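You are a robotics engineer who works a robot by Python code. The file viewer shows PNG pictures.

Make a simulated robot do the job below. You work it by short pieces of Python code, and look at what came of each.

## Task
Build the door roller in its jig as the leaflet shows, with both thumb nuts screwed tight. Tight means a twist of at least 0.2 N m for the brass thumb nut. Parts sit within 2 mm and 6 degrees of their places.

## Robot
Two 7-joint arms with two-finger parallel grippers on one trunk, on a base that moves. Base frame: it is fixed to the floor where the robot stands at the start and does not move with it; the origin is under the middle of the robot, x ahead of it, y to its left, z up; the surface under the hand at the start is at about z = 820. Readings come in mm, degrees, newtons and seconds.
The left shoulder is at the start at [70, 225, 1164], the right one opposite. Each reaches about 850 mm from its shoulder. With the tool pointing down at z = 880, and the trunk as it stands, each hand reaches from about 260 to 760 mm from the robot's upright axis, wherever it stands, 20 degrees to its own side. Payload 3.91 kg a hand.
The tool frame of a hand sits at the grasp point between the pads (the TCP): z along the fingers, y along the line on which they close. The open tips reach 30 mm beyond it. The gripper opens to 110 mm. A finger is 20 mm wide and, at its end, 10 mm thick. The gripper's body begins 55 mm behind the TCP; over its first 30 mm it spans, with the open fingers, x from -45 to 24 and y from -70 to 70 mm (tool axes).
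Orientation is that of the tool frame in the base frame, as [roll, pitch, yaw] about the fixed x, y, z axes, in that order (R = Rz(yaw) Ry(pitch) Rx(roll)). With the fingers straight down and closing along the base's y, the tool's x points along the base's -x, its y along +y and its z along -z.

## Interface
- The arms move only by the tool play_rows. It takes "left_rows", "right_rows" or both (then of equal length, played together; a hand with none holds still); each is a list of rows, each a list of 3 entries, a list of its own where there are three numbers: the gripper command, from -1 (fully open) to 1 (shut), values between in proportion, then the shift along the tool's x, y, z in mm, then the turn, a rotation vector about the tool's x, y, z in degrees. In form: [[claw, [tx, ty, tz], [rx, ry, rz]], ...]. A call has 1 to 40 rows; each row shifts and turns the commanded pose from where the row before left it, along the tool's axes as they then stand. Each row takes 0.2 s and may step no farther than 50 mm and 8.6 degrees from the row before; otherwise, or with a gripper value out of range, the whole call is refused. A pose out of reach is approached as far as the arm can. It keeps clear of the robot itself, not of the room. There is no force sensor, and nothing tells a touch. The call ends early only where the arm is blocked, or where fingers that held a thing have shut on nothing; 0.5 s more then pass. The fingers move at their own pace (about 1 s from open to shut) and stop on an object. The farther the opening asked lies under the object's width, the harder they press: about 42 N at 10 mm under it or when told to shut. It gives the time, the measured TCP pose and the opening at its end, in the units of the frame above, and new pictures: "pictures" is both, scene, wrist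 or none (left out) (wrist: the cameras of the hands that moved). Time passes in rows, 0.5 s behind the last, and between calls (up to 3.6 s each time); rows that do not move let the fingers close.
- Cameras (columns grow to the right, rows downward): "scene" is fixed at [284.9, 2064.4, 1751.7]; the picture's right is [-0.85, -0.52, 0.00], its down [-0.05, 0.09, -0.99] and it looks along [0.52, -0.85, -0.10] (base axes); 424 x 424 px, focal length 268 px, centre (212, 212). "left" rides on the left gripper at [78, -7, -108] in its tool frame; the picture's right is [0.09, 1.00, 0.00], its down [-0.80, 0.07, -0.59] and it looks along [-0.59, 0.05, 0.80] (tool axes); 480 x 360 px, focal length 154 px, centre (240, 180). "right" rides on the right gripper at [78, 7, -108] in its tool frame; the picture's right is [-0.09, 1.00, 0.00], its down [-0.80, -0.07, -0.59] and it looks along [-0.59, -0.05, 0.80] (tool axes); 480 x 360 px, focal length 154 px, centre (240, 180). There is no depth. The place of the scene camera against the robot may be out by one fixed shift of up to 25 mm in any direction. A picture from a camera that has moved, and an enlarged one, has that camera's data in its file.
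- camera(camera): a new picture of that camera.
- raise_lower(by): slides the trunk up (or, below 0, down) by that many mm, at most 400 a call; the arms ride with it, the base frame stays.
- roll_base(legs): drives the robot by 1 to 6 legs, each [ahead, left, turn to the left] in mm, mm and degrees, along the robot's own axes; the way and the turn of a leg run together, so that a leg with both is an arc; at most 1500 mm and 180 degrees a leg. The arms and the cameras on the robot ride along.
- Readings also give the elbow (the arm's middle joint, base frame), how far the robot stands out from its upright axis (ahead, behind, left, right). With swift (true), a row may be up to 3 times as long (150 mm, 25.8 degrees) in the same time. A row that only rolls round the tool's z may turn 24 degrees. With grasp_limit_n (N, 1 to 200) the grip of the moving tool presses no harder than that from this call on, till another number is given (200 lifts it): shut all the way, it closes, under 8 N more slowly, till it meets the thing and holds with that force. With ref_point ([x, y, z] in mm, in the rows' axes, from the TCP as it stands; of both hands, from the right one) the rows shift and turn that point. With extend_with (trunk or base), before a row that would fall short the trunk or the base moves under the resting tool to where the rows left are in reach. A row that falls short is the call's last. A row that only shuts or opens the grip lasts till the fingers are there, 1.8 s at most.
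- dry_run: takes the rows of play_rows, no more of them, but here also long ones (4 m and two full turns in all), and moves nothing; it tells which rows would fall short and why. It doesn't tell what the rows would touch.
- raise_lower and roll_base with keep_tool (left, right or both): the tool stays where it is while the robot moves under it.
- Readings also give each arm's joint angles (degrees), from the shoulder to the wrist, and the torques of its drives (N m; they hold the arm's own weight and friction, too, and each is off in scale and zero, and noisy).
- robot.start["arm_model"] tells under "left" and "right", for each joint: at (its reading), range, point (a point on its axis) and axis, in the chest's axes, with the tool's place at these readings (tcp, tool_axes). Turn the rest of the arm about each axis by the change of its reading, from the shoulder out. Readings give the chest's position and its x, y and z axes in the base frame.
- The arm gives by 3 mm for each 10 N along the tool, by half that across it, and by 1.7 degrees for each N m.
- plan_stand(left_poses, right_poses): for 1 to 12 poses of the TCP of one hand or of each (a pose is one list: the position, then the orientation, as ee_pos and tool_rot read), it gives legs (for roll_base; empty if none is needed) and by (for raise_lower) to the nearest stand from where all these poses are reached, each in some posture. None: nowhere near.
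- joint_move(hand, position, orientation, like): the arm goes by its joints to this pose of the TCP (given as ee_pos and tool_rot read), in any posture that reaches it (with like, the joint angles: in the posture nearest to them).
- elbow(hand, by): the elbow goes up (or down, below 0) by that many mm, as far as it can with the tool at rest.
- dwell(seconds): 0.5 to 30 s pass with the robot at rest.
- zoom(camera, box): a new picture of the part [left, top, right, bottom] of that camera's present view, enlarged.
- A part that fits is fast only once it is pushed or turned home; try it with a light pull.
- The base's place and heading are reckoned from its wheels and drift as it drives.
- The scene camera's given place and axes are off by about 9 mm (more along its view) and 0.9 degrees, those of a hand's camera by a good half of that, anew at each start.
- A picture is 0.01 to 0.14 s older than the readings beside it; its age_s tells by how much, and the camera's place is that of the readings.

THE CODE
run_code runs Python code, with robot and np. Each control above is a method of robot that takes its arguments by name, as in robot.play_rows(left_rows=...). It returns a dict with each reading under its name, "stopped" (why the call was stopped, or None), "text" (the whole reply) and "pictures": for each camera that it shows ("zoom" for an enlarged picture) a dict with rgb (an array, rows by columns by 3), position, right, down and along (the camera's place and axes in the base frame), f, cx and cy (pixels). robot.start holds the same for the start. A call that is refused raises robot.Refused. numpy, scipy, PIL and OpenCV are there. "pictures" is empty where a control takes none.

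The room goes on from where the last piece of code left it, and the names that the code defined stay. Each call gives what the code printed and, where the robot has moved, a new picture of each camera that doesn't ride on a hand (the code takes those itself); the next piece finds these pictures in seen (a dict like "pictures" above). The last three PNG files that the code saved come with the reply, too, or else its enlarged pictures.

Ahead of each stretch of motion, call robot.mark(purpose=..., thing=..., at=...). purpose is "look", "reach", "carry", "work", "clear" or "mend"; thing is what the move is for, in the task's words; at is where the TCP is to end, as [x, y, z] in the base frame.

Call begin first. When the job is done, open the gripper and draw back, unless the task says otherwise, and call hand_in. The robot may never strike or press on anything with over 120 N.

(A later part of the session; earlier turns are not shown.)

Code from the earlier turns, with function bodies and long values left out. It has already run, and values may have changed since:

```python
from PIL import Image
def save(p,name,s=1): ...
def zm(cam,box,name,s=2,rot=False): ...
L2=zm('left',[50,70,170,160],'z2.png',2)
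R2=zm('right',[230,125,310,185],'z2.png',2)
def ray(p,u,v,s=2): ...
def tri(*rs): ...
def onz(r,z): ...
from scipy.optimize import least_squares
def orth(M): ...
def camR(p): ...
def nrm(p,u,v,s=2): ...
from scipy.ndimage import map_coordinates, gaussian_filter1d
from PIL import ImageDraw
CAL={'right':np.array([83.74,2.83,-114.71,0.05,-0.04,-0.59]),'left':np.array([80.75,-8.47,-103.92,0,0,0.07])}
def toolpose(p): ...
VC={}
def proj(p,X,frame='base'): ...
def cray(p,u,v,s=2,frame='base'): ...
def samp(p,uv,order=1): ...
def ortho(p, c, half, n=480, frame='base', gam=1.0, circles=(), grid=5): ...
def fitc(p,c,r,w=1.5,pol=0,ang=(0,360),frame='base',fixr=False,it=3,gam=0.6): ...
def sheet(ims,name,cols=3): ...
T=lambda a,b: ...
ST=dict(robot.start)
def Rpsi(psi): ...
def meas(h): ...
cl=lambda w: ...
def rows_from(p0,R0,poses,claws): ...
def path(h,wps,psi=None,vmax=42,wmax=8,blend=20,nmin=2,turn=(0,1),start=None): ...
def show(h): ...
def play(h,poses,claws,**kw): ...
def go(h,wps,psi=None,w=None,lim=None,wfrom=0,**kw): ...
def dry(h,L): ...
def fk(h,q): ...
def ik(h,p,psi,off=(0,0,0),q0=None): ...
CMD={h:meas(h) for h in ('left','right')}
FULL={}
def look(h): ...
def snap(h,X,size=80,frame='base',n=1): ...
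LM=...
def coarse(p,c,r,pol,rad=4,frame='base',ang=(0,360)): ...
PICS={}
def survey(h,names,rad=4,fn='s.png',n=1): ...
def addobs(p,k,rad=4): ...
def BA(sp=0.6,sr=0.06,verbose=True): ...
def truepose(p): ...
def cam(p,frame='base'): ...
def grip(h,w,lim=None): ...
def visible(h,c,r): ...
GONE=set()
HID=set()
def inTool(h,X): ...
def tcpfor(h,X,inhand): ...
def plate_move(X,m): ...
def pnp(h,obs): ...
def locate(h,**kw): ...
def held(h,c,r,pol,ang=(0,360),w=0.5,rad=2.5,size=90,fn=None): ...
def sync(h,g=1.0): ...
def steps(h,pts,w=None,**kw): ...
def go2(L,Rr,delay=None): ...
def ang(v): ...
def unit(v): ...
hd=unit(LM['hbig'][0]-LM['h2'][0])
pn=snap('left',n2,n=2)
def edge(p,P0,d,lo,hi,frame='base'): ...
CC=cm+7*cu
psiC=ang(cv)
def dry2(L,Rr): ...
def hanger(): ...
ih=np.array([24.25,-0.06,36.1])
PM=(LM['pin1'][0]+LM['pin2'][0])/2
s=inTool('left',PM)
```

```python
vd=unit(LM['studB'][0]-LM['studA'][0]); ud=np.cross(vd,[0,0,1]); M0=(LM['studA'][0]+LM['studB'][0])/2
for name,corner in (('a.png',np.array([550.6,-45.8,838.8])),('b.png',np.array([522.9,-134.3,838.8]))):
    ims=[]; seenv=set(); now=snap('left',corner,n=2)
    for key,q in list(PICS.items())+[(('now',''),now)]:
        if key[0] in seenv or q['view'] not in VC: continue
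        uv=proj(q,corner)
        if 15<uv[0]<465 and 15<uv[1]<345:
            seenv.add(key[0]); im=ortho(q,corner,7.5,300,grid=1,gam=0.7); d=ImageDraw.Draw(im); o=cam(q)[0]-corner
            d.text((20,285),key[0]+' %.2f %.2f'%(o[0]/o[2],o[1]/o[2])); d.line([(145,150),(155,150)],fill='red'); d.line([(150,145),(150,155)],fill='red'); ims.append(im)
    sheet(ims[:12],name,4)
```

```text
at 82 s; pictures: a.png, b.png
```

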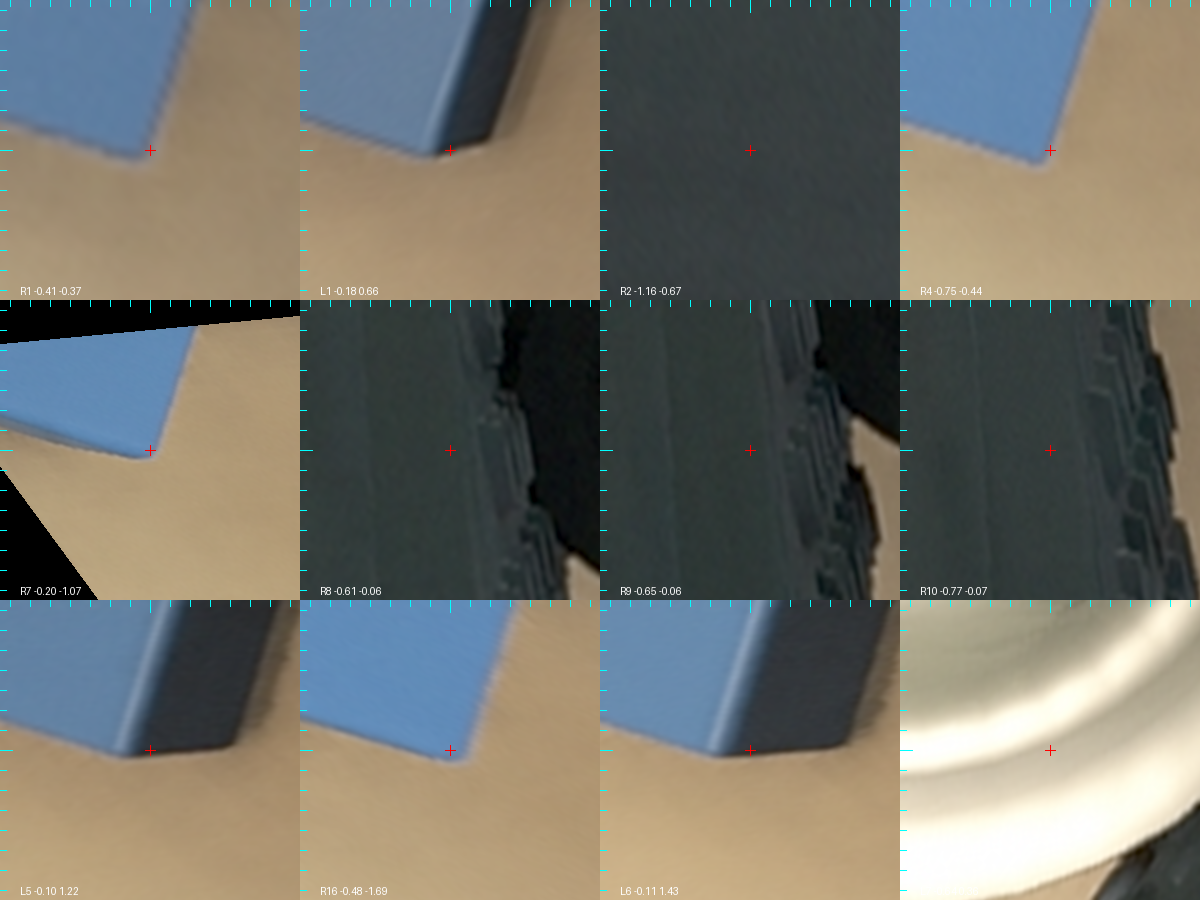

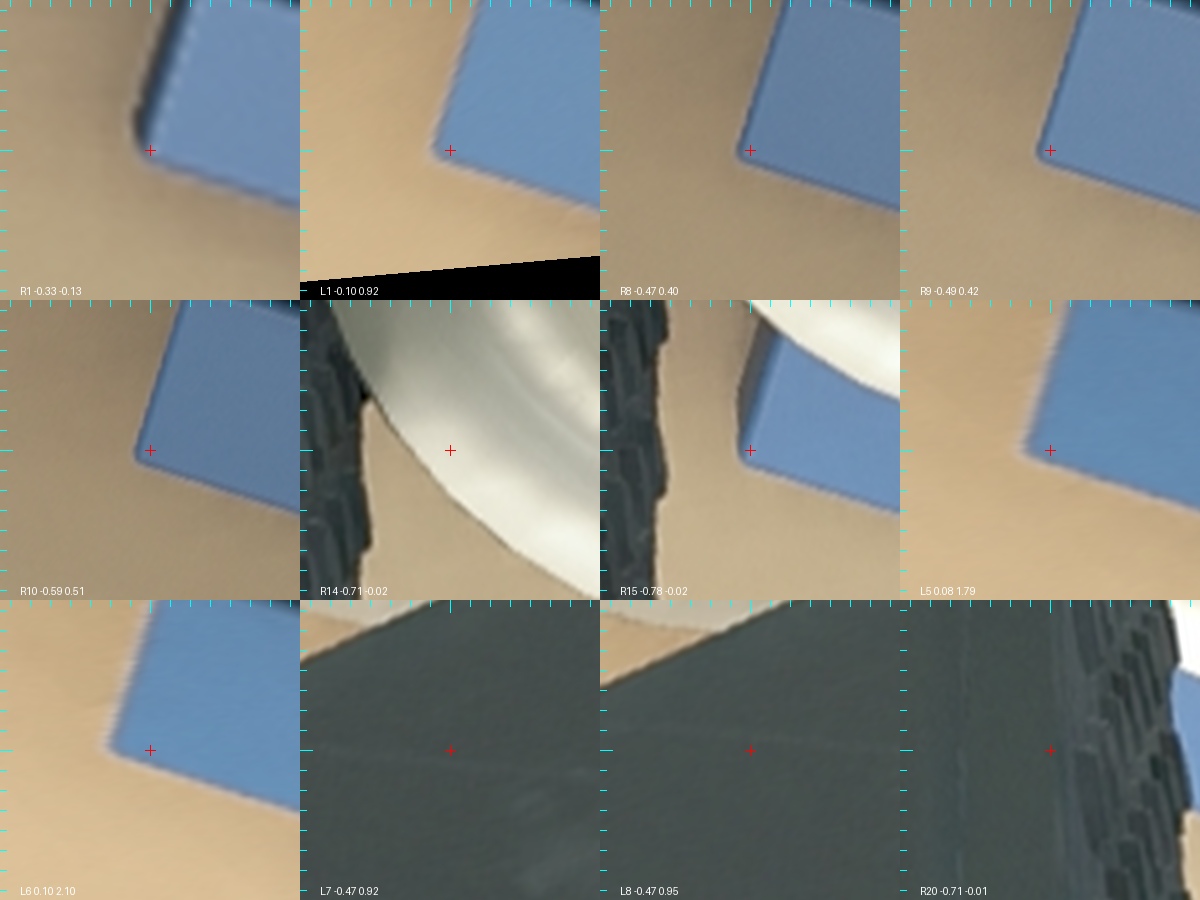

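```python
c=CMD['left'][0]
robot.mark(purpose='clear',thing='red hanger',at=list(c+[0,0,2.2]))
steps('left',[c+[0,0,2.2]]*1,w=33)
if ST['left_width']<31: grip('left',33)
t,R=locate('left',skip=['pin1','pin2','covA'])
def hangerpose(h,fn=None):
    vd=unit(LM['studB'][0]-LM['studA'][0]); ud=np.cross(vd,[0,0,1]); P1=LM['pin1'][0]; E=[]
    for s,r in ((0,3.36),(17,3.36),(48,5.33)):
        c=P1+s*ud+[0,0,7.5]; p=snap(h,c,n=2); cc,rr,e=fitc(p,coarse(p,c,r,1,2),r,0.4,1)
        print(s,'u,v',(cc-P1)@ud-s,(cc-P1)@vd,'r',rr,e); E.append((p,cc))
    return E
E=hangerpose('left')
save(snap('left',[25,0,16],frame='tool',n=2),'a.png',2)
zm('scene',[318,298,348,320],'c.png',2);
```

```text
left t 82.4 pos [532.1 -88.1 873.7] rot [-179.9, -0.2, 162.3] w 32.9 | meas-cmd [ 0.81 -0.03 -1.91] | q [103.7, -4.4, -111.7, 80.2, -69.5, 17.2, 157.3] tq [25.28, 3.08, 8.0, -2.8, 0.08, 0.02, -0.13] chest [77.9, -11.5, 1163.2] stopped None
  plate moved [-0.04 -0.1   0.03]
L16 {'studA': 0.01, 'studB': 0.0, 'covB': 0.01} vc [-0.83 -1.81  0.59 -0.03  0.   -0.01] sd [0.17 0.21 0.1 ]
  true [531.76 -88.15 875.21] tilt [-0.13  0.23 -0.07] true-cmd [ 0.47 -0.08 -0.4 ]
0 u,v -1.0414167338317266 0.4363749307492704 r 3.387224219329135 0.05038134797994376
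17 u,v -0.7240295587416306 0.45799368016757364 r 3.4494281939943083 0.05464560229648807
48 u,v 0.5367307606211753 0.5730222012859297 r 5.546640914728148 0.06765367978615311
at 83 s; pictures: scene, a.png, c.png
```

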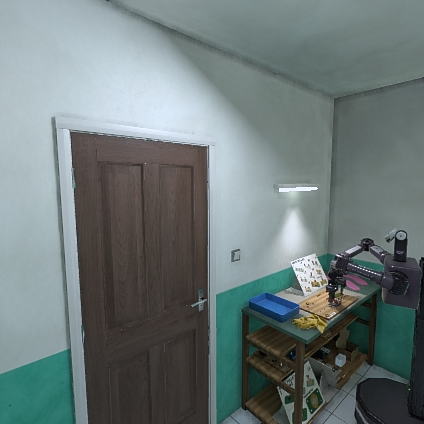

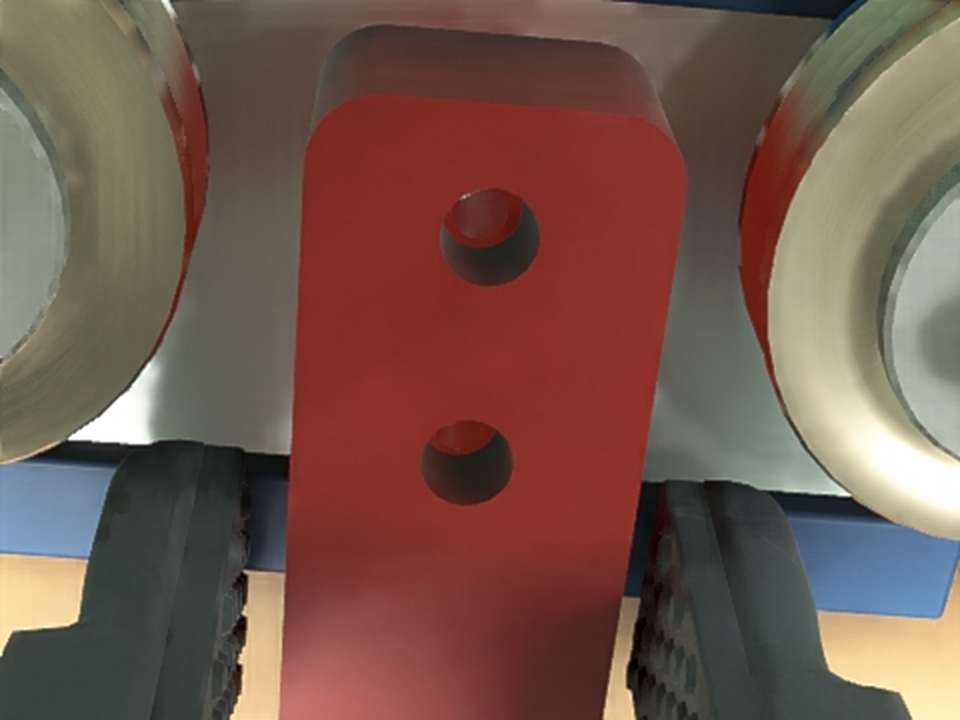

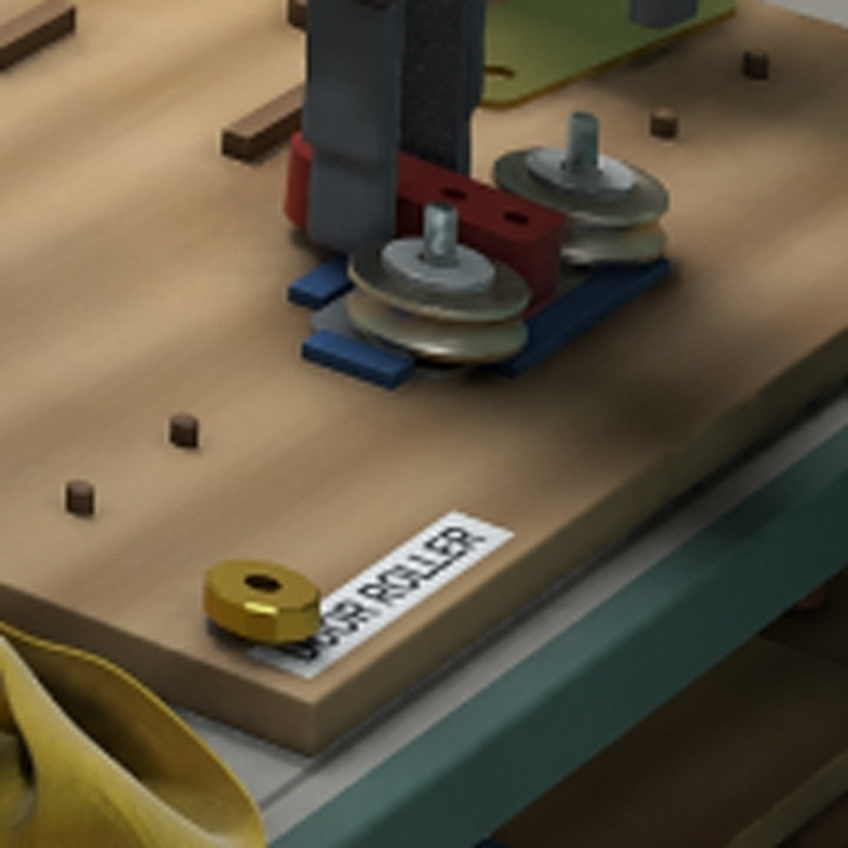

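```python
def nutfit(p,c,frame='base',angs=(0,360),r0=13):
    c=np.array(c,float); th=np.radians(np.concatenate([np.arange(a,b,1.5) for a,b in np.reshape(angs,(-1,2))])); D=np.stack([np.cos(th),np.sin(th),0*th],-1)
    s=np.linspace(r0-1.6,r0+1.3,70); X=c+D[:,None]*s[None,:,None]; I=samp(p,proj(p,X,frame))
    g=np.linalg.norm(gaussian_filter1d(I,2,axis=1,order=1,mode='nearest'),axis=-1)
    k=[]
    for row in g:
        i=int(np.argmax(row>0.5*row.max()))
        while i+1<len(row) and row[i+1]>row[i]: i+=1
        k.append(i)
    E=X[np.arange(len(th)),k][:,:2]
    def f(x):
        d=E-x[:2]; a=(np.degrees(np.arctan2(d[:,1],d[:,0]))-x[3]+15)%30-15
        return np.linalg.norm(d,axis=1)*np.cos(np.radians(a))-x[2]
    so=min((least_squares(f,np.r_[c[:2],r0,a0],loss='cauchy',f_scale=0.1) for a0 in range(0,30,5)),key=lambda s:s.cost)
    return np.r_[so.x[:2],c[2]],round(so.x[2],2),round(so.x[3]%30,1),round(float(np.median(np.abs(so.fun))),3)
n1=LM['nut1'][0]; n2=LM['nut2'][0]
for key in [('L5','nut1'),('L6','nut1'),('L10','nut1')]: print(key,nutfit(PICS[key],n1))
print(nutfit(pn,n2),nutfit(PICS[('L11','nut2')],n2),nutfit(PICS[('L12','nut2')],n2))
def sideview(p,c,r,z0,z1,sc=30,half=70):
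    a=ang(cam(p)[0]-c); th=np.radians(a+np.linspace(-half,half,360)); zs=np.arange(z1,z0,-1/sc)
    X=np.stack([c[0]+r*np.cos(th)[None]+0*zs[:,None],c[1]+r*np.sin(th)[None]+0*zs[:,None],c[2]+zs[:,None]+0*th[None]],-1)
    im=Image.fromarray(np.clip(samp(p,proj(p,X),3),0,255).astype('uint8')); d=ImageDraw.Draw(im)
    for z in range(int(z0),int(z1)+1): d.line([(0,(z1-z)*sc),(8,(z1-z)*sc)],fill='cyan'); d.text((10,(z1-z)*sc-5),str(z),fill='cyan')
    return im
sheet([sideview(PICS[k],LM[k[1]][0],4,-18,2) for k in [('L5','studB'),('L6','studB'),('R4','studB'),('R7','studA')]],'a.png',4)
sheet([sideview(PICS[k],LM[k[1]][0],13.8,-16,2) for k in [('L10','nut1'),('R8','nut1'),('L12','nut2')]],'b.png',4)
save(PICS[('R10','nut1')],'c.png',2)
```

```text
('L5', 'nut1') (array([528.11, 150.35, 847.82]), np.float64(12.11), np.float64(7.4), 0.012)
('L6', 'nut1') (array([528.18, 150.38, 847.82]), np.float64(12.09), np.float64(7.4), 0.013)
('L10', 'nut1') (array([527.97, 150.4 , 847.82]), np.float64(12.23), np.float64(7.8), 0.095)
(array([686.18,  32.24, 847.82]), np.float64(12.13), np.float64(14.1), 0.034) (array([686.19,  32.21, 847.82]), np.float64(12.11), np.float64(13.9), 0.013) (array([686.16,  32.24, 847.82]), np.float64(12.11), np.float64(14.1), 0.012)
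at 83 s; pictures: a.png, b.png, c.png
```

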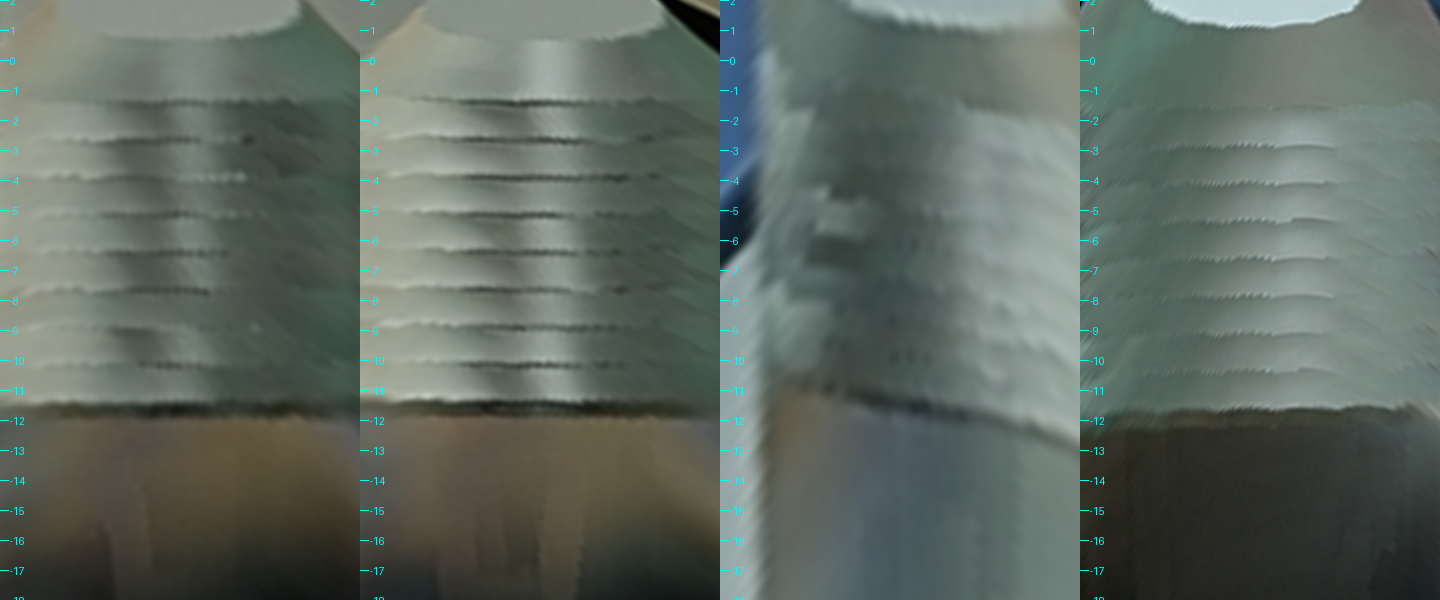

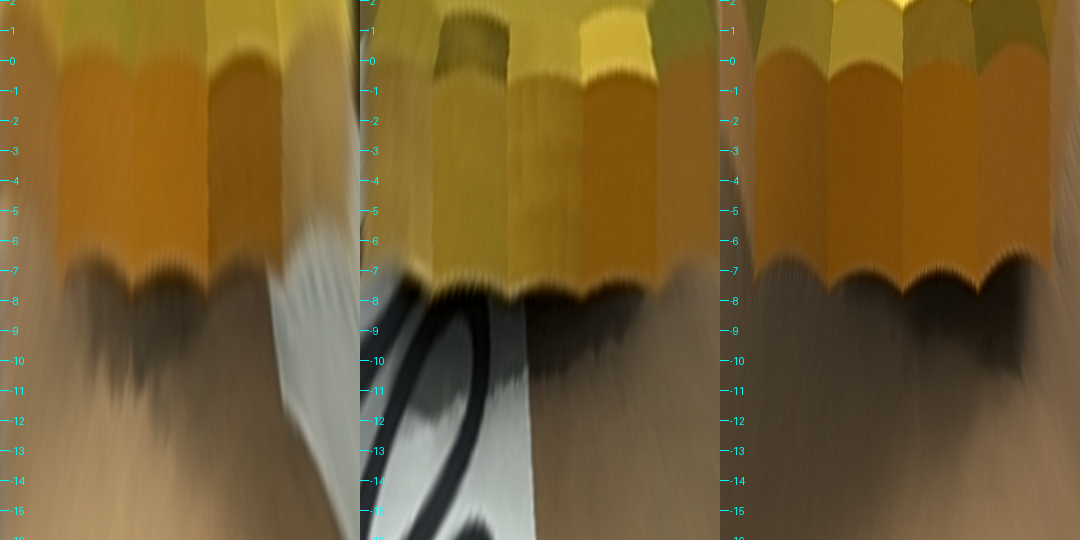

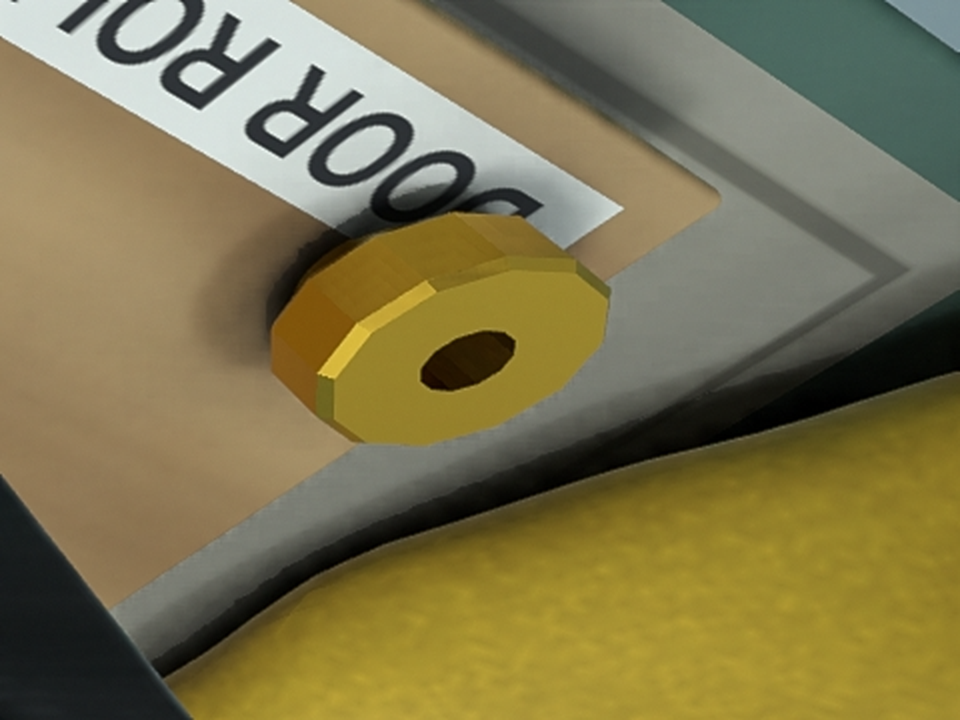

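```python
c=CMD['left'][0]
robot.mark(purpose='reach',thing='first thumb nut',at=[n1[0],n1[1],886])
go('left',[[c[0],c[1],928],[n1[0],n1[1],922],[n1[0],n1[1],886]],psi=-22.6,w=38,wfrom=0.35,vmax=38,blend=18,turn=(0.3,0.9))
t,R=locate('left',skip=['pin1','pin2']); print(inTool('left',n1))
HID.update(['pin1','pin2'])
t,R=locate('right'); sync('right',0.8)
robot.mark(purpose='reach',thing='cover plate',at=[CC[0],CC[1],864.7])
go('right',[tcpfor('right',CC,[0,0,27.0])],vmax=8)
t,R=locate('right'); print(inTool('right',CC))
save(snap('right',[0,0,30],frame='tool',size=120),'a.png',2)
```

```text
left t 86.0 pos [527.4 148.8 885.5] rot [179.9, 0.1, 157.7] w 38.0 | meas-cmd [-0.75 -1.58 -0.5 ] | q [111.5, 36.7, -119.5, 108.7, -69.1, 10.8, 137.2] tq [22.6, -1.33, 7.76, -2.64, 0.01, 0.15, -0.14] chest [78.3, -8.8, 1163.9] stopped None
  plate moved [ 0.08  0.09 -0.04]
L17 {'nut1': 0.0, 'studB': 0.0} vc [-1.02 -0.55  1.84 -0.02  0.   -0.01] sd [0.17 0.06 0.28]
  true [528.2  149.96 886.27] tilt [-0.08 -0.08  0.16] true-cmd [ 0.05 -0.42  0.27]
[ 0.27  0.39 38.45]
  plate moved [0. 0. 0.]
R29 {'covA': 0.02, 'covB': 0.02} vc [-0.2   0.03  0.88  0.01 -0.    0.04] sd [0.07 0.08 0.19]
  true [ 510.86 -268.18  882.45] tilt [-0.    0.18  0.  ] true-cmd [0.67 0.28 0.45]
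right t 87.0 pos [ 510.7 -268.3  864.8] rot [179.8, 0.0, -114.8] w 52.1 | meas-cmd [0.42 0.16 0.21] | q [115.9, 52.5, -129.4, 112.8, -67.3, 7.3, 81.3] tq [12.25, -2.49, 7.65, -1.22, 0.01, -0.15, 0.05] chest [78.2, -8.8, 1163.9] stopped None
  plate moved [0. 0. 0.]
R30 {'covA': 0.01, 'covB': 0.01} vc [-0.6  -0.91  0.62  0.   -0.   -0.01] sd [0.06 0.08 0.18]
  true [ 510.78 -268.52  865.37] tilt [0.07 0.06 0.04] true-cmd [ 0.51 -0.05  0.78]
[ 0.22  0.52 27.78]
at 89 s; pictures: scene, a.png
```

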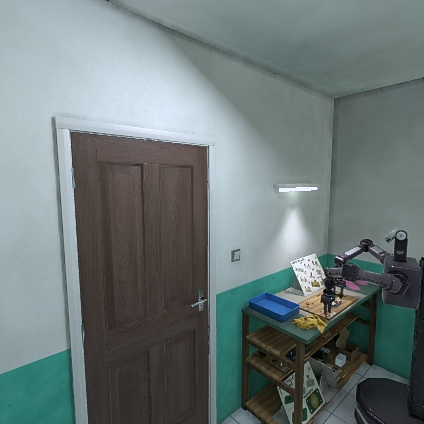

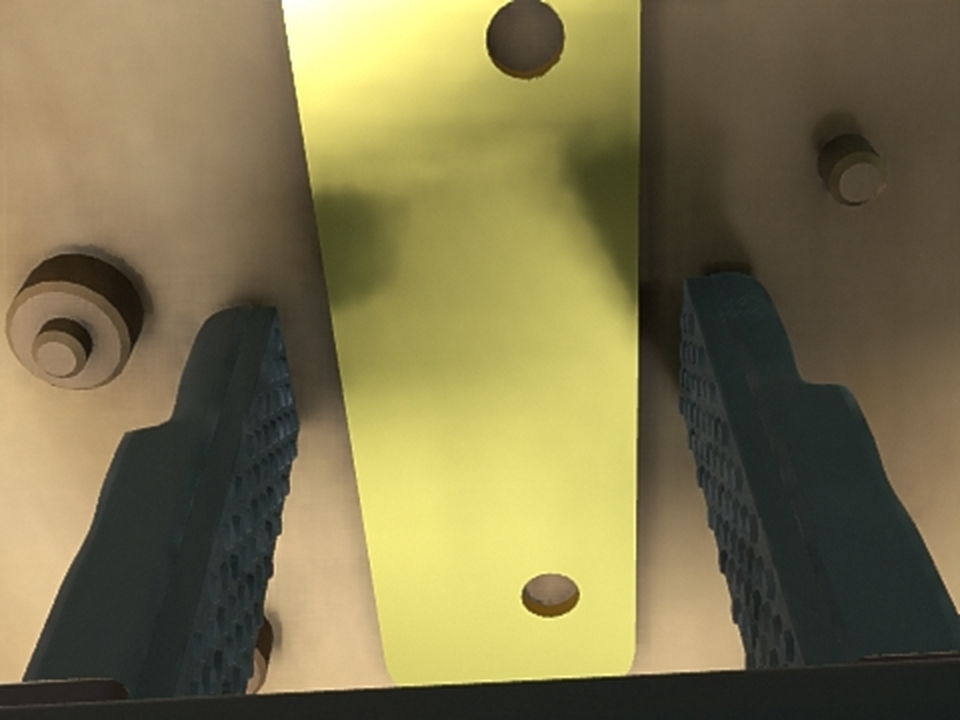

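```python
steps('right',[CMD['right'][0]-[0,0,0.6]])
grip('right',0,25); GONE.update(['covA','covB'])
def cover(z=27.3):
    a=held('right',[42,7,z],4.47,0,rad=2,w=0.35)[0]; b=held('right',[-42,7,z],4.47,0,rad=2,w=0.35)[0]
    k=84/np.linalg.norm(a-b); o=CAL['right'][:3]
    a,b=[o+(x-o)*k for x in (a,b)]; print(a,b,ang(a-b)); return a,b
look('right'); a,b=cover()
save(snap('right',[0,0,30],frame='tool',size=130),'a.png',2)
```

```text
right t 93.4 pos [ 510.6 -268.2  864.7] rot [180.0, 0.0, -114.9] w 52.2 | meas-cmd [0.32 0.26 0.71] | q [116.0, 52.6, -129.4, 112.9, -67.2, 7.2, 81.3] tq [12.57, -2.71, 7.73, -1.07, -0.2, 0.13, 0.05] chest [78.2, -8.7, 1163.9] stopped None
right t 94.9 pos [ 510.3 -267.9  864.7] rot [180.0, 0.0, -114.9] w 39.6 | meas-cmd [0.02 0.56 0.71] | q [115.9, 52.5, -129.4, 112.9, -67.3, 7.2, 81.4] tq [12.84, -2.88, 7.72, -1.14, 0.2, 0.01, -0.01] chest [77.9, -8.9, 1163.9] stopped None
  held [42.41  6.94 27.3 ] r 4.481 e 0.017 by size [42.51  6.94 26.94]
  held [-41.31   6.95  27.3 ] r 4.482 e 0.033 by size [-40.99   6.94  26.93]
[42.27  6.95 27.79] [-41.73   6.96  27.79] -0.003974994418274995
at 98 s; pictures: scene, a.png
```

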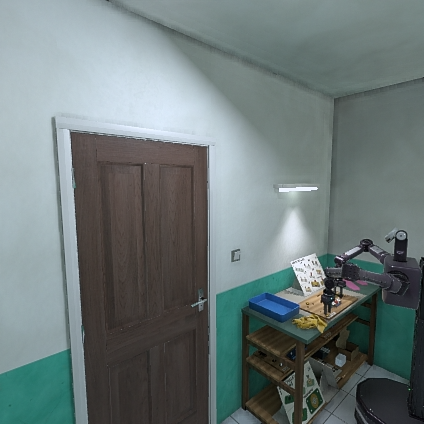

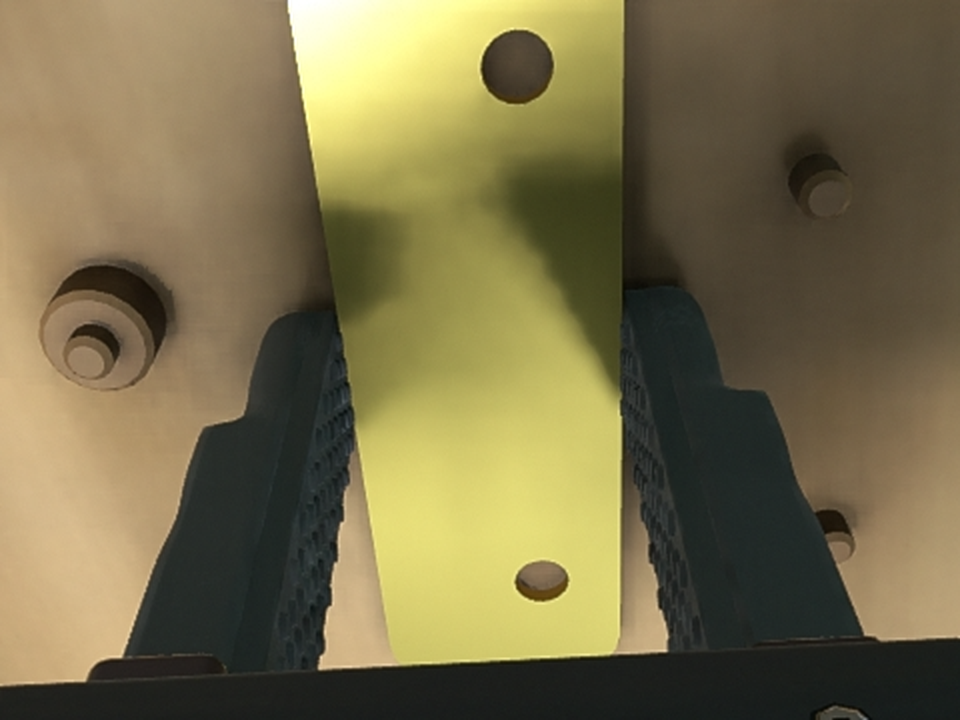

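```python
vd=unit(LM['studB'][0]-LM['studA'][0]); M0=(LM['studA'][0]+LM['studB'][0])/2
ih=(a+b)/2+[0,0,3]; psi=ang(vd)+ang(a-b); tg=M0+[0,0,2.5]-Rpsi(psi).apply(ih); c=CMD['right'][0]
dry('right',[(c[0],c[1],922,psiC),(tg[0],tg[1],922,psi),(tg[0],tg[1],888,psi)])
robot.mark(purpose='carry',thing='cover plate onto the two studs',at=[tg[0],tg[1],890.4])
go('right',[[c[0],c[1],924],[tg[0],tg[1],924],tg],psi=psi,vmax=26,blend=18,turn=(0.2,0.8))
look('right'); a,b=cover(27.8)
print(inTool('right',LM['studA'][0]),inTool('right',LM['studB'][0]))
pa=snap('right',a,frame='tool',n=2); pb=snap('right',b,frame='tool',n=2); save(pa,'a.png',2); save(pb,'b.png',2); save(FULL['right'],'c.png',2)
```

```text
every row is in reach
right t 105.9 pos [508.  -80.6 905.8] rot [179.9, 0.1, -107.7] w 39.2 | meas-cmd [ 0.4   0.08 -1.12] | q [113.1, 23.5, -115.4, 108.4, -68.4, 15.1, 100.9] tq [16.29, 0.78, 8.58, -2.43, -0.12, -0.1, 0.03] chest [78.5, -9.1, 1162.7] stopped None
  held [42.28  6.96 27.8 ] r 4.498 e 0.019 by size [42.55  6.94 26.89]
  held [-41.76   6.96  27.8 ] r 4.500 e 0.033 by size [-40.91   6.94  26.82]
[42.3   6.96 27.73] [-41.7    6.96  27.73] 0.002573163570027172
[42.63  6.66 33.2 ] [-41.53   6.8   33.23]
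at 106 s; pictures: scene, a.png, b.png, c.png
```

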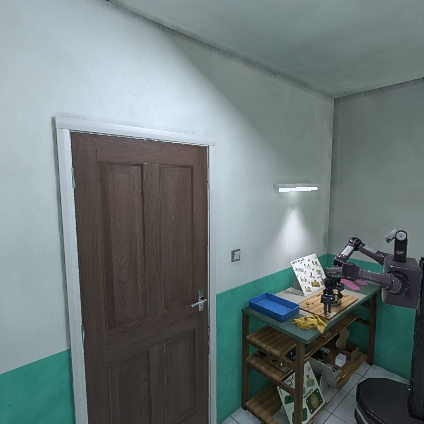

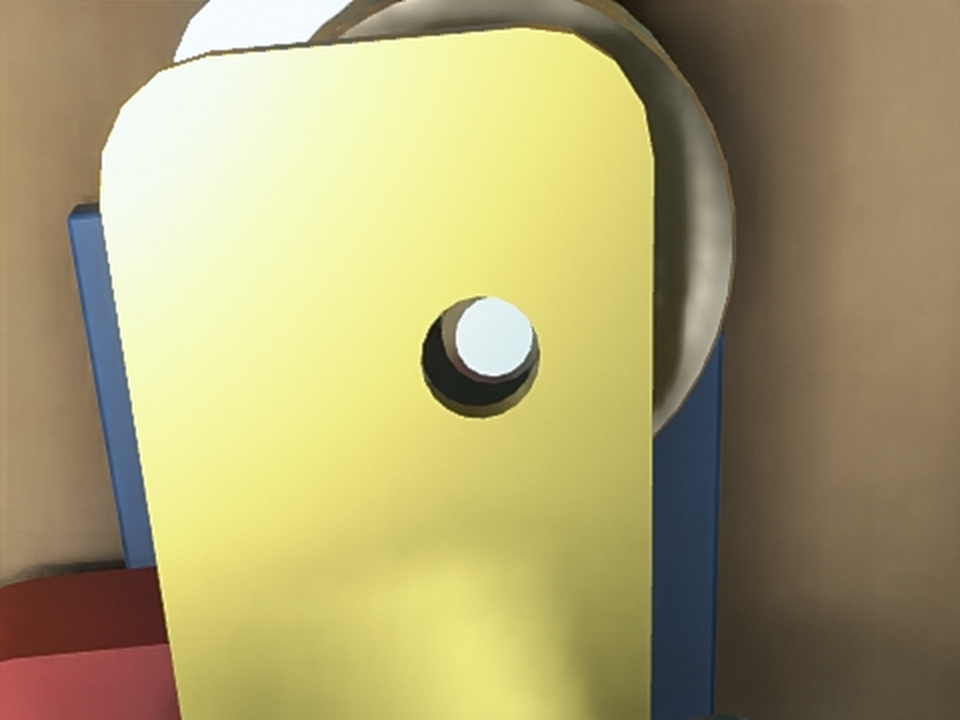

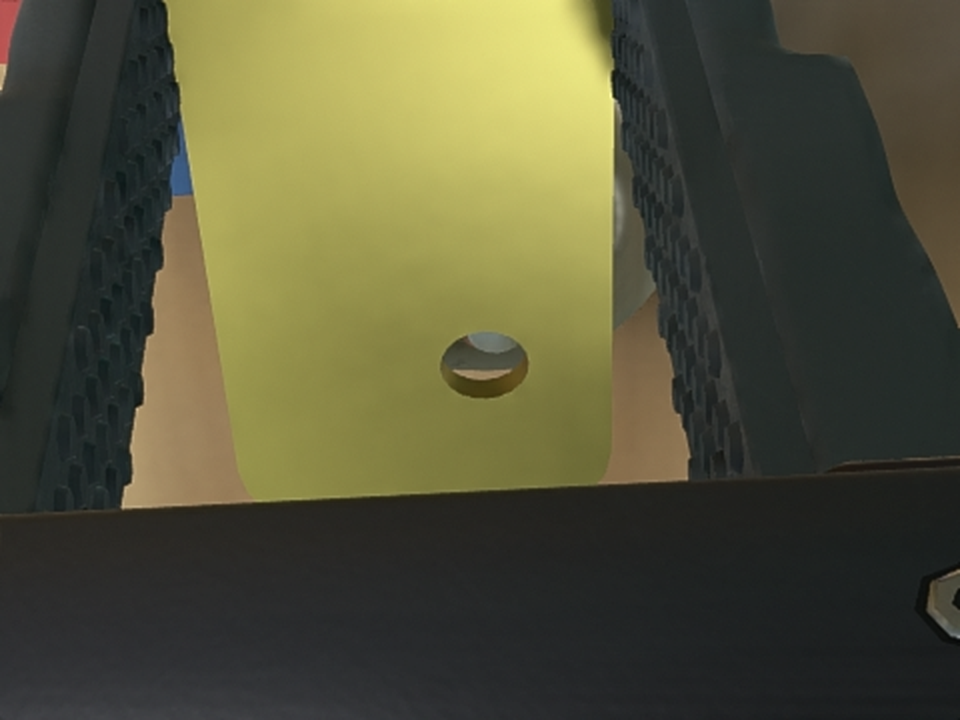

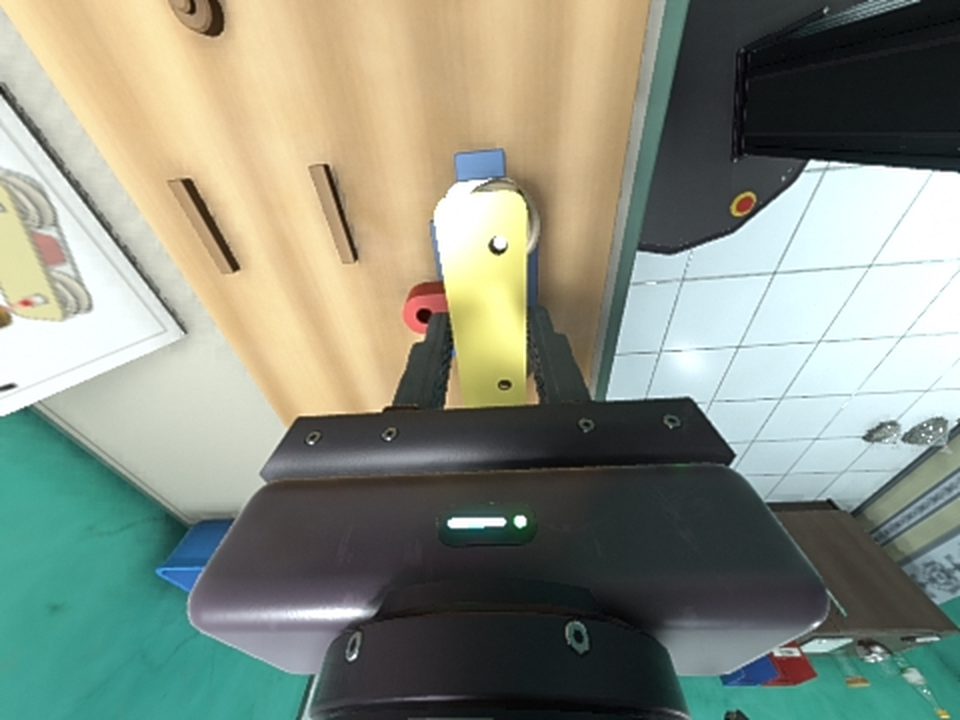

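```python
sa=fitc(pa,onz(cray(pa,494,337,frame='tool'),33.2),3,0.4,-1,frame='tool',ang=(60,300)); 
s0=onz(cray(pb,493,352,frame='tool'),33.2)+[3,0,0]; sb=fitc(pb,s0,3,0.4,-1,frame='tool',ang=(95,265),fixr=True); print(sa,sb)
o=CAL['right'][:3]; k=84.1/np.linalg.norm(sa[0]-sb[0]); sa_,sb_=[o+(x[0]-o)*k for x in (sa,sb)]; print(sa_,sb_)
d=(sa_+sb_)/2-(a+b)/2; print(d); assert np.abs(d[:2]).max()<2 and 3.5<d[2]<7.5 and abs(ang(sa_-sb_))<0.5
c,Rc=CMD['right']; gap=d[2]-2.7
steps('right',[c+Rc.apply([0.85*d[0],0.85*d[1],z]) for z in (gap-1.8,gap-1.0)])
look('right'); pa=snap('right',a,frame='tool',n=2); pb=snap('right',b,frame='tool',n=2); save(pa,'a.png',2); save(pb,'b.png',2)
def studs_tool(z):
    sa=fitc(pa,coarse(pa,np.r_[a[:2],z],3,-1,1.5,'tool'),3,0.3,-1,frame='tool',ang=(60,300)); sb=fitc(pb,coarse(pb,np.r_[b[:2],z],3,-1,1.5,'tool',ang=(90,270)),3,0.3,-1,frame='tool',ang=(95,265),fixr=True)
    k=84.1/np.linalg.norm(sa[0]-sb[0]); r=[o+(x[0]-o)*k for x in (sa,sb)]; print(sa,sb,r); return r
sa_,sb_=studs_tool(31.5)
```

```text
(array([42.28,  8.18, 33.2 ]), np.float64(2.992993758375308), 0.016586461198809577) (array([-41.72,   8.37,  33.2 ]), 3, 0.05437474398833997)
[42.23  8.19 33.37] [-41.87   8.38  33.37]
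[-0.12  1.33  5.64]
right t 106.6 pos [506.8 -81.1 904.2] rot [179.9, 0.1, -107.7] w 39.2 | meas-cmd [ 0.24 -0.85 -0.78] | q [113.0, 23.5, -115.4, 108.8, -68.3, 14.8, 101.2] tq [15.55, 0.68, 8.9, -2.4, -0.11, -0.08, 0.05] chest [78.5, -9.1, 1162.7] stopped None
(array([41.92,  6.31, 31.5 ]), np.float64(3.008256377953443), 0.01663316509624324) (array([-42.09,   6.5 ,  31.5 ]), 3, 0.06496046126547794) [array([41.87,  6.31, 31.66]), array([-42.23,   6.51,  31.66])]
at 107 s; pictures: scene, a.png, b.png
```

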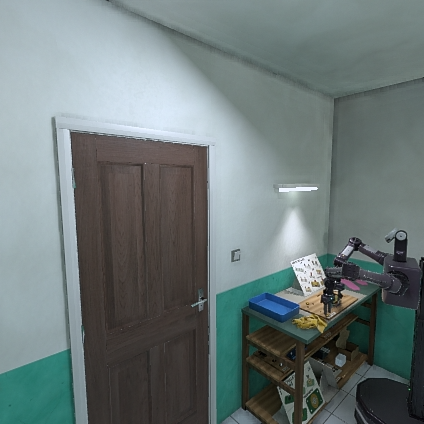

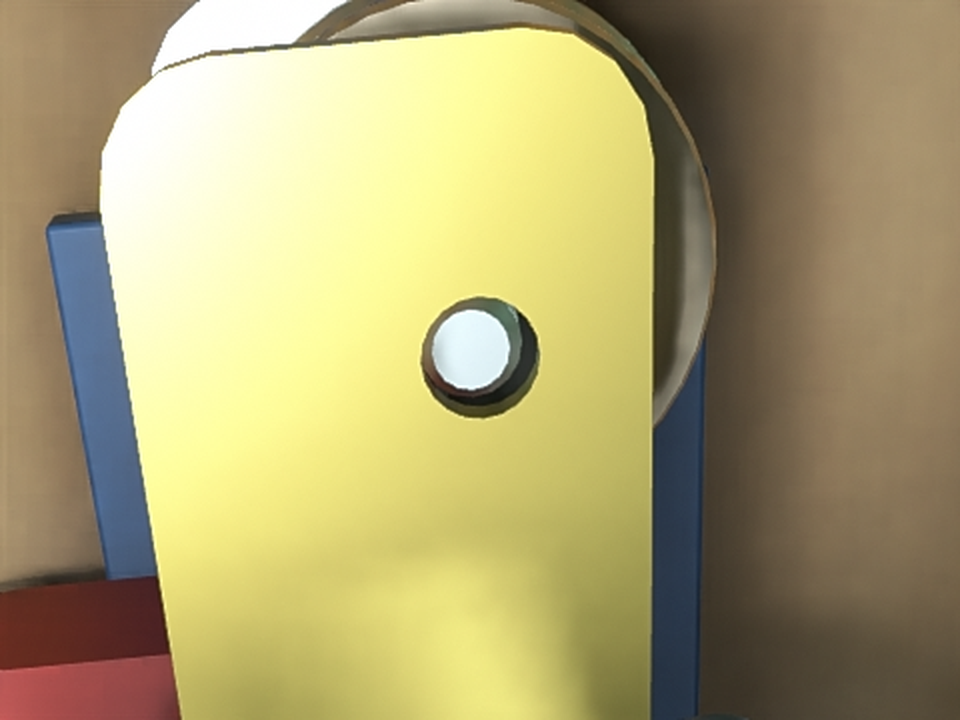

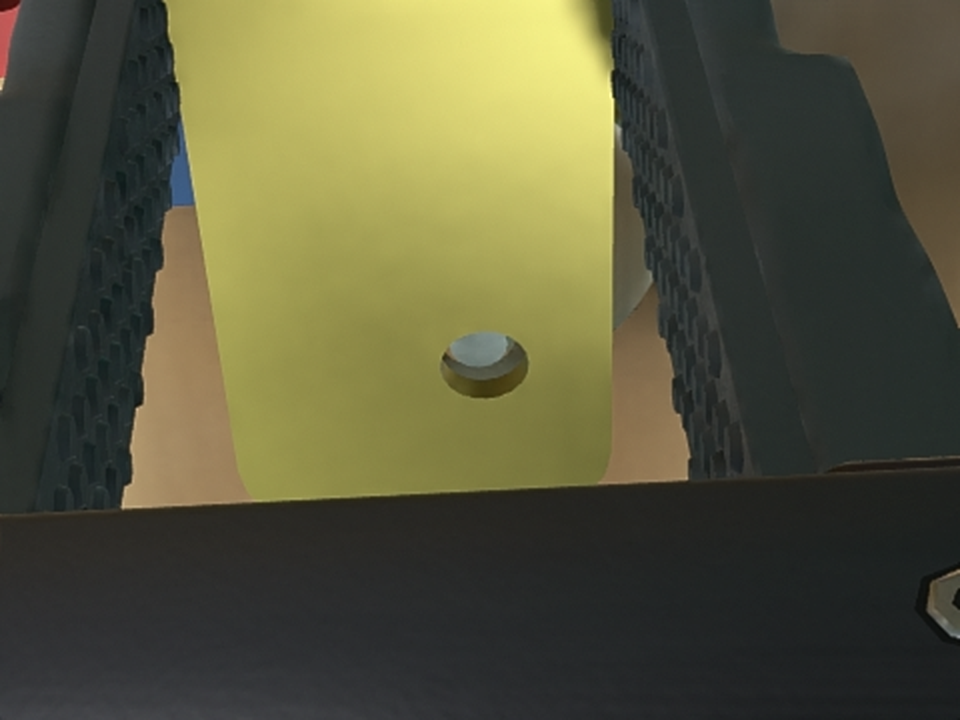

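```python
d=(sa_+sb_)/2-(a+b)/2; c,Rc=CMD['right']
steps('right',[c+Rc.apply([0.65*d[0],0.65*d[1],z]) for z in (0.7,1.8,3.3,5.5,8.5,11.5,13.2,14.0)])
look('right'); pa=snap('right',a,frame='tool',n=2); pb=snap('right',b,frame='tool',n=2)
sa_,sb_=studs_tool(17.6)
save(snap('right',[5,0,27],frame='tool',size=170),'a.png',2)
```

```text
right t 108.4 pos [507.8 -80.1 890.4] rot [179.9, 0.1, -107.7] w 39.2 | meas-cmd [ 0.81 -0.05 -0.58] | q [111.2, 23.0, -116.2, 108.1, -67.4, 13.2, 101.0] tq [15.91, 0.45, 8.9, -2.32, -0.08, -0.13, 0.01] chest [78.5, -9.1, 1162.7] stopped None
(array([42.71,  6.62, 17.6 ]), np.float64(3.0080697115205015), 0.016764951238817716) (array([-41.34,   6.83,  17.6 ]), 3, 0.03313083097121705) [array([42.68,  6.63, 17.68]), array([-41.41,   6.84,  17.68])]
at 108 s; pictures: scene, a.png
```

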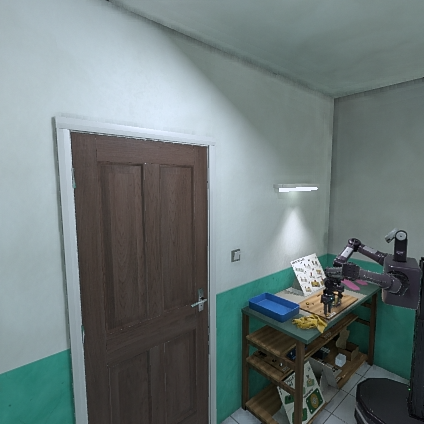

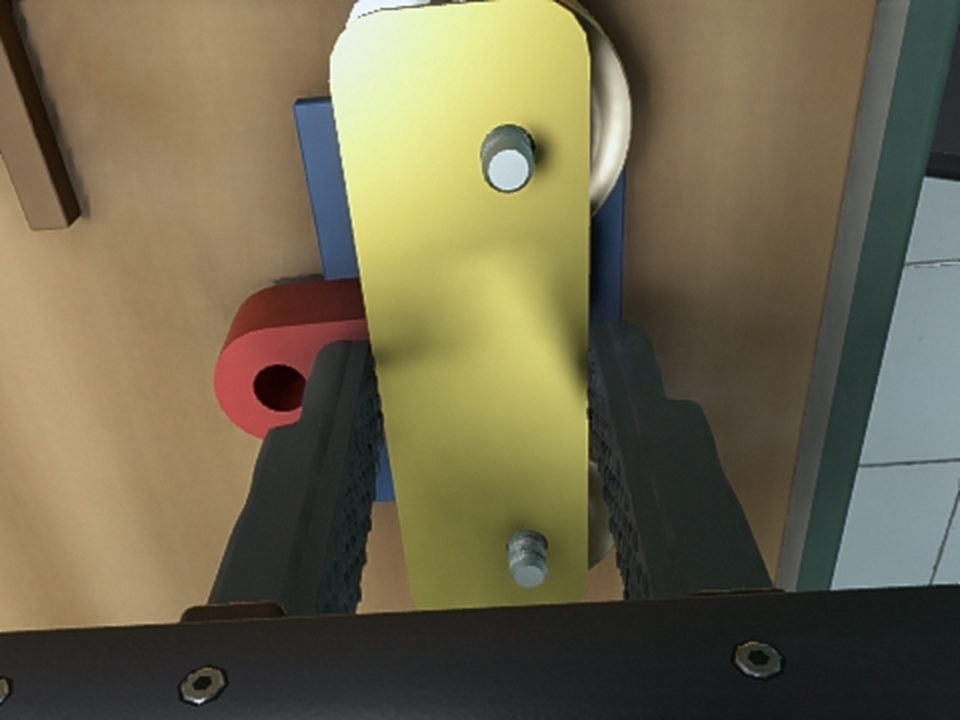

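```python
A=LM['studA'][0];B=LM['studB'][0]; PK=(505,-365,915)
Lp=[(n1[0],n1[1],886,-22.6),(B[0],B[1],925,-22.6)]+[(B[0],B[1],900,-22.6-30*i) for i in range(12)]
dry2(Lp,[(*PK,15)]*len(Lp))
Lp=[(n1[0],n1[1],886,-22.6),(A[0],A[1],925,-30)]+[(A[0],A[1],900,-30-30*i) for i in range(12)]
dry2(Lp,[(*PK,15)]*len(Lp))
c=CMD['right'][0]
robot.mark(purpose='clear',thing='cover plate',at=list(PK))
grip('right',48)
go('right',[[c[0],c[1],925],PK],psi=15,vmax=38,blend=16,turn=(0.2,1),wmax=8.5)
t,R=locate('right',fn='a.png'); save(snap('right',M0-[0,0,15]),'b.png',2)
t,R=locate('left'); sync('left',0.8)
robot.mark(purpose='reach',thing='first thumb nut',at=[n1[0],n1[1],868.3])
go('left',[tcpfor('left',n1,[0,0,20.5])],vmax=8)
t,R=locate('left'); ih=inTool('left',n1); print(ih)
p=snap('left',ih,frame='tool',n=2); print(nutfit(p,ih,'tool',r0=12.3)); save(p,'c.png',2)
```

```text
every row is in reach
every row is in reach
right t 109.2 pos [507.9 -80.1 890. ] rot [179.9, 0.0, -107.7] w 48.5 | meas-cmd [ 0.91 -0.05 -0.98] | q [111.2, 23.0, -116.2, 108.0, -67.4, 13.2, 100.9] tq [15.48, 0.3, 8.26, -2.28, -0.16, -0.02, 0.03] chest [78.2, -9.1, 1162.7] stopped None
right t 113.1 pos [ 504.  -364.6  912.7] rot [-179.9, 0.2, -164.8] w 48.5 | meas-cmd [-1.   0.4 -2.3] | q [122.9, 68.7, -126.6, 109.8, -80.7, 8.5, 113.0] tq [11.31, -6.01, 9.09, -0.94, -0.05, 0.05, 0.07] chest [77.8, -10.9, 1163.0] stopped None
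  plate moved [-0.04  0.02 -0.03]
R35 {'studA': 0.0} vc [ 0.58 -0.35 -0.34 -0.01 -0.   -0.01] sd [0.5  1.03 0.66]
  true [ 505.62 -365.24  914.31] tilt [-0.02 -0.19  0.3 ] true-cmd [ 0.62 -0.24 -0.69]
  plate moved [ 0.06  0.09 -0.02]
L18 {'nut1': 0.0, 'studB': 0.0} vc [-1.04 -0.65  1.78 -0.02  0.   -0.01] sd [0.17 0.06 0.28]
  true [528.14 149.51 886.17] tilt [-0.05 -0.06  0.16] true-cmd [-0.01 -0.87  0.17]
left t 114.2 pos [527.  150.  868.6] rot [179.8, 0.0, 157.7] w 38.0 | meas-cmd [-1.13 -0.39  0.28] | q [110.3, 35.9, -121.7, 108.0, -66.6, 9.4, 137.1] tq [23.14, -0.25, 7.66, -2.06, 0.07, -0.02, -0.16] chest [77.9, -10.9, 1163.0] stopped None
  plate moved [ 0.16  0.01 -0.11]
L19 {'nut1': 0.01, 'studB': 0.01} vc [-0.41 -1.46  0.29  0.01 -0.   -0.03] sd [0.18 0.07 0.27]
  true [528.31 150.45 868.13] tilt [-0.03 -0.02  0.19] true-cmd [ 0.18  0.05 -0.19]
[ 0.13 -0.12 20.31]
(array([ 0.14, -0.13, 20.31]), np.float64(12.06), np.float64(0.3), 0.018)
at 114 s; pictures: scene, a.png, b.png, c.png
```

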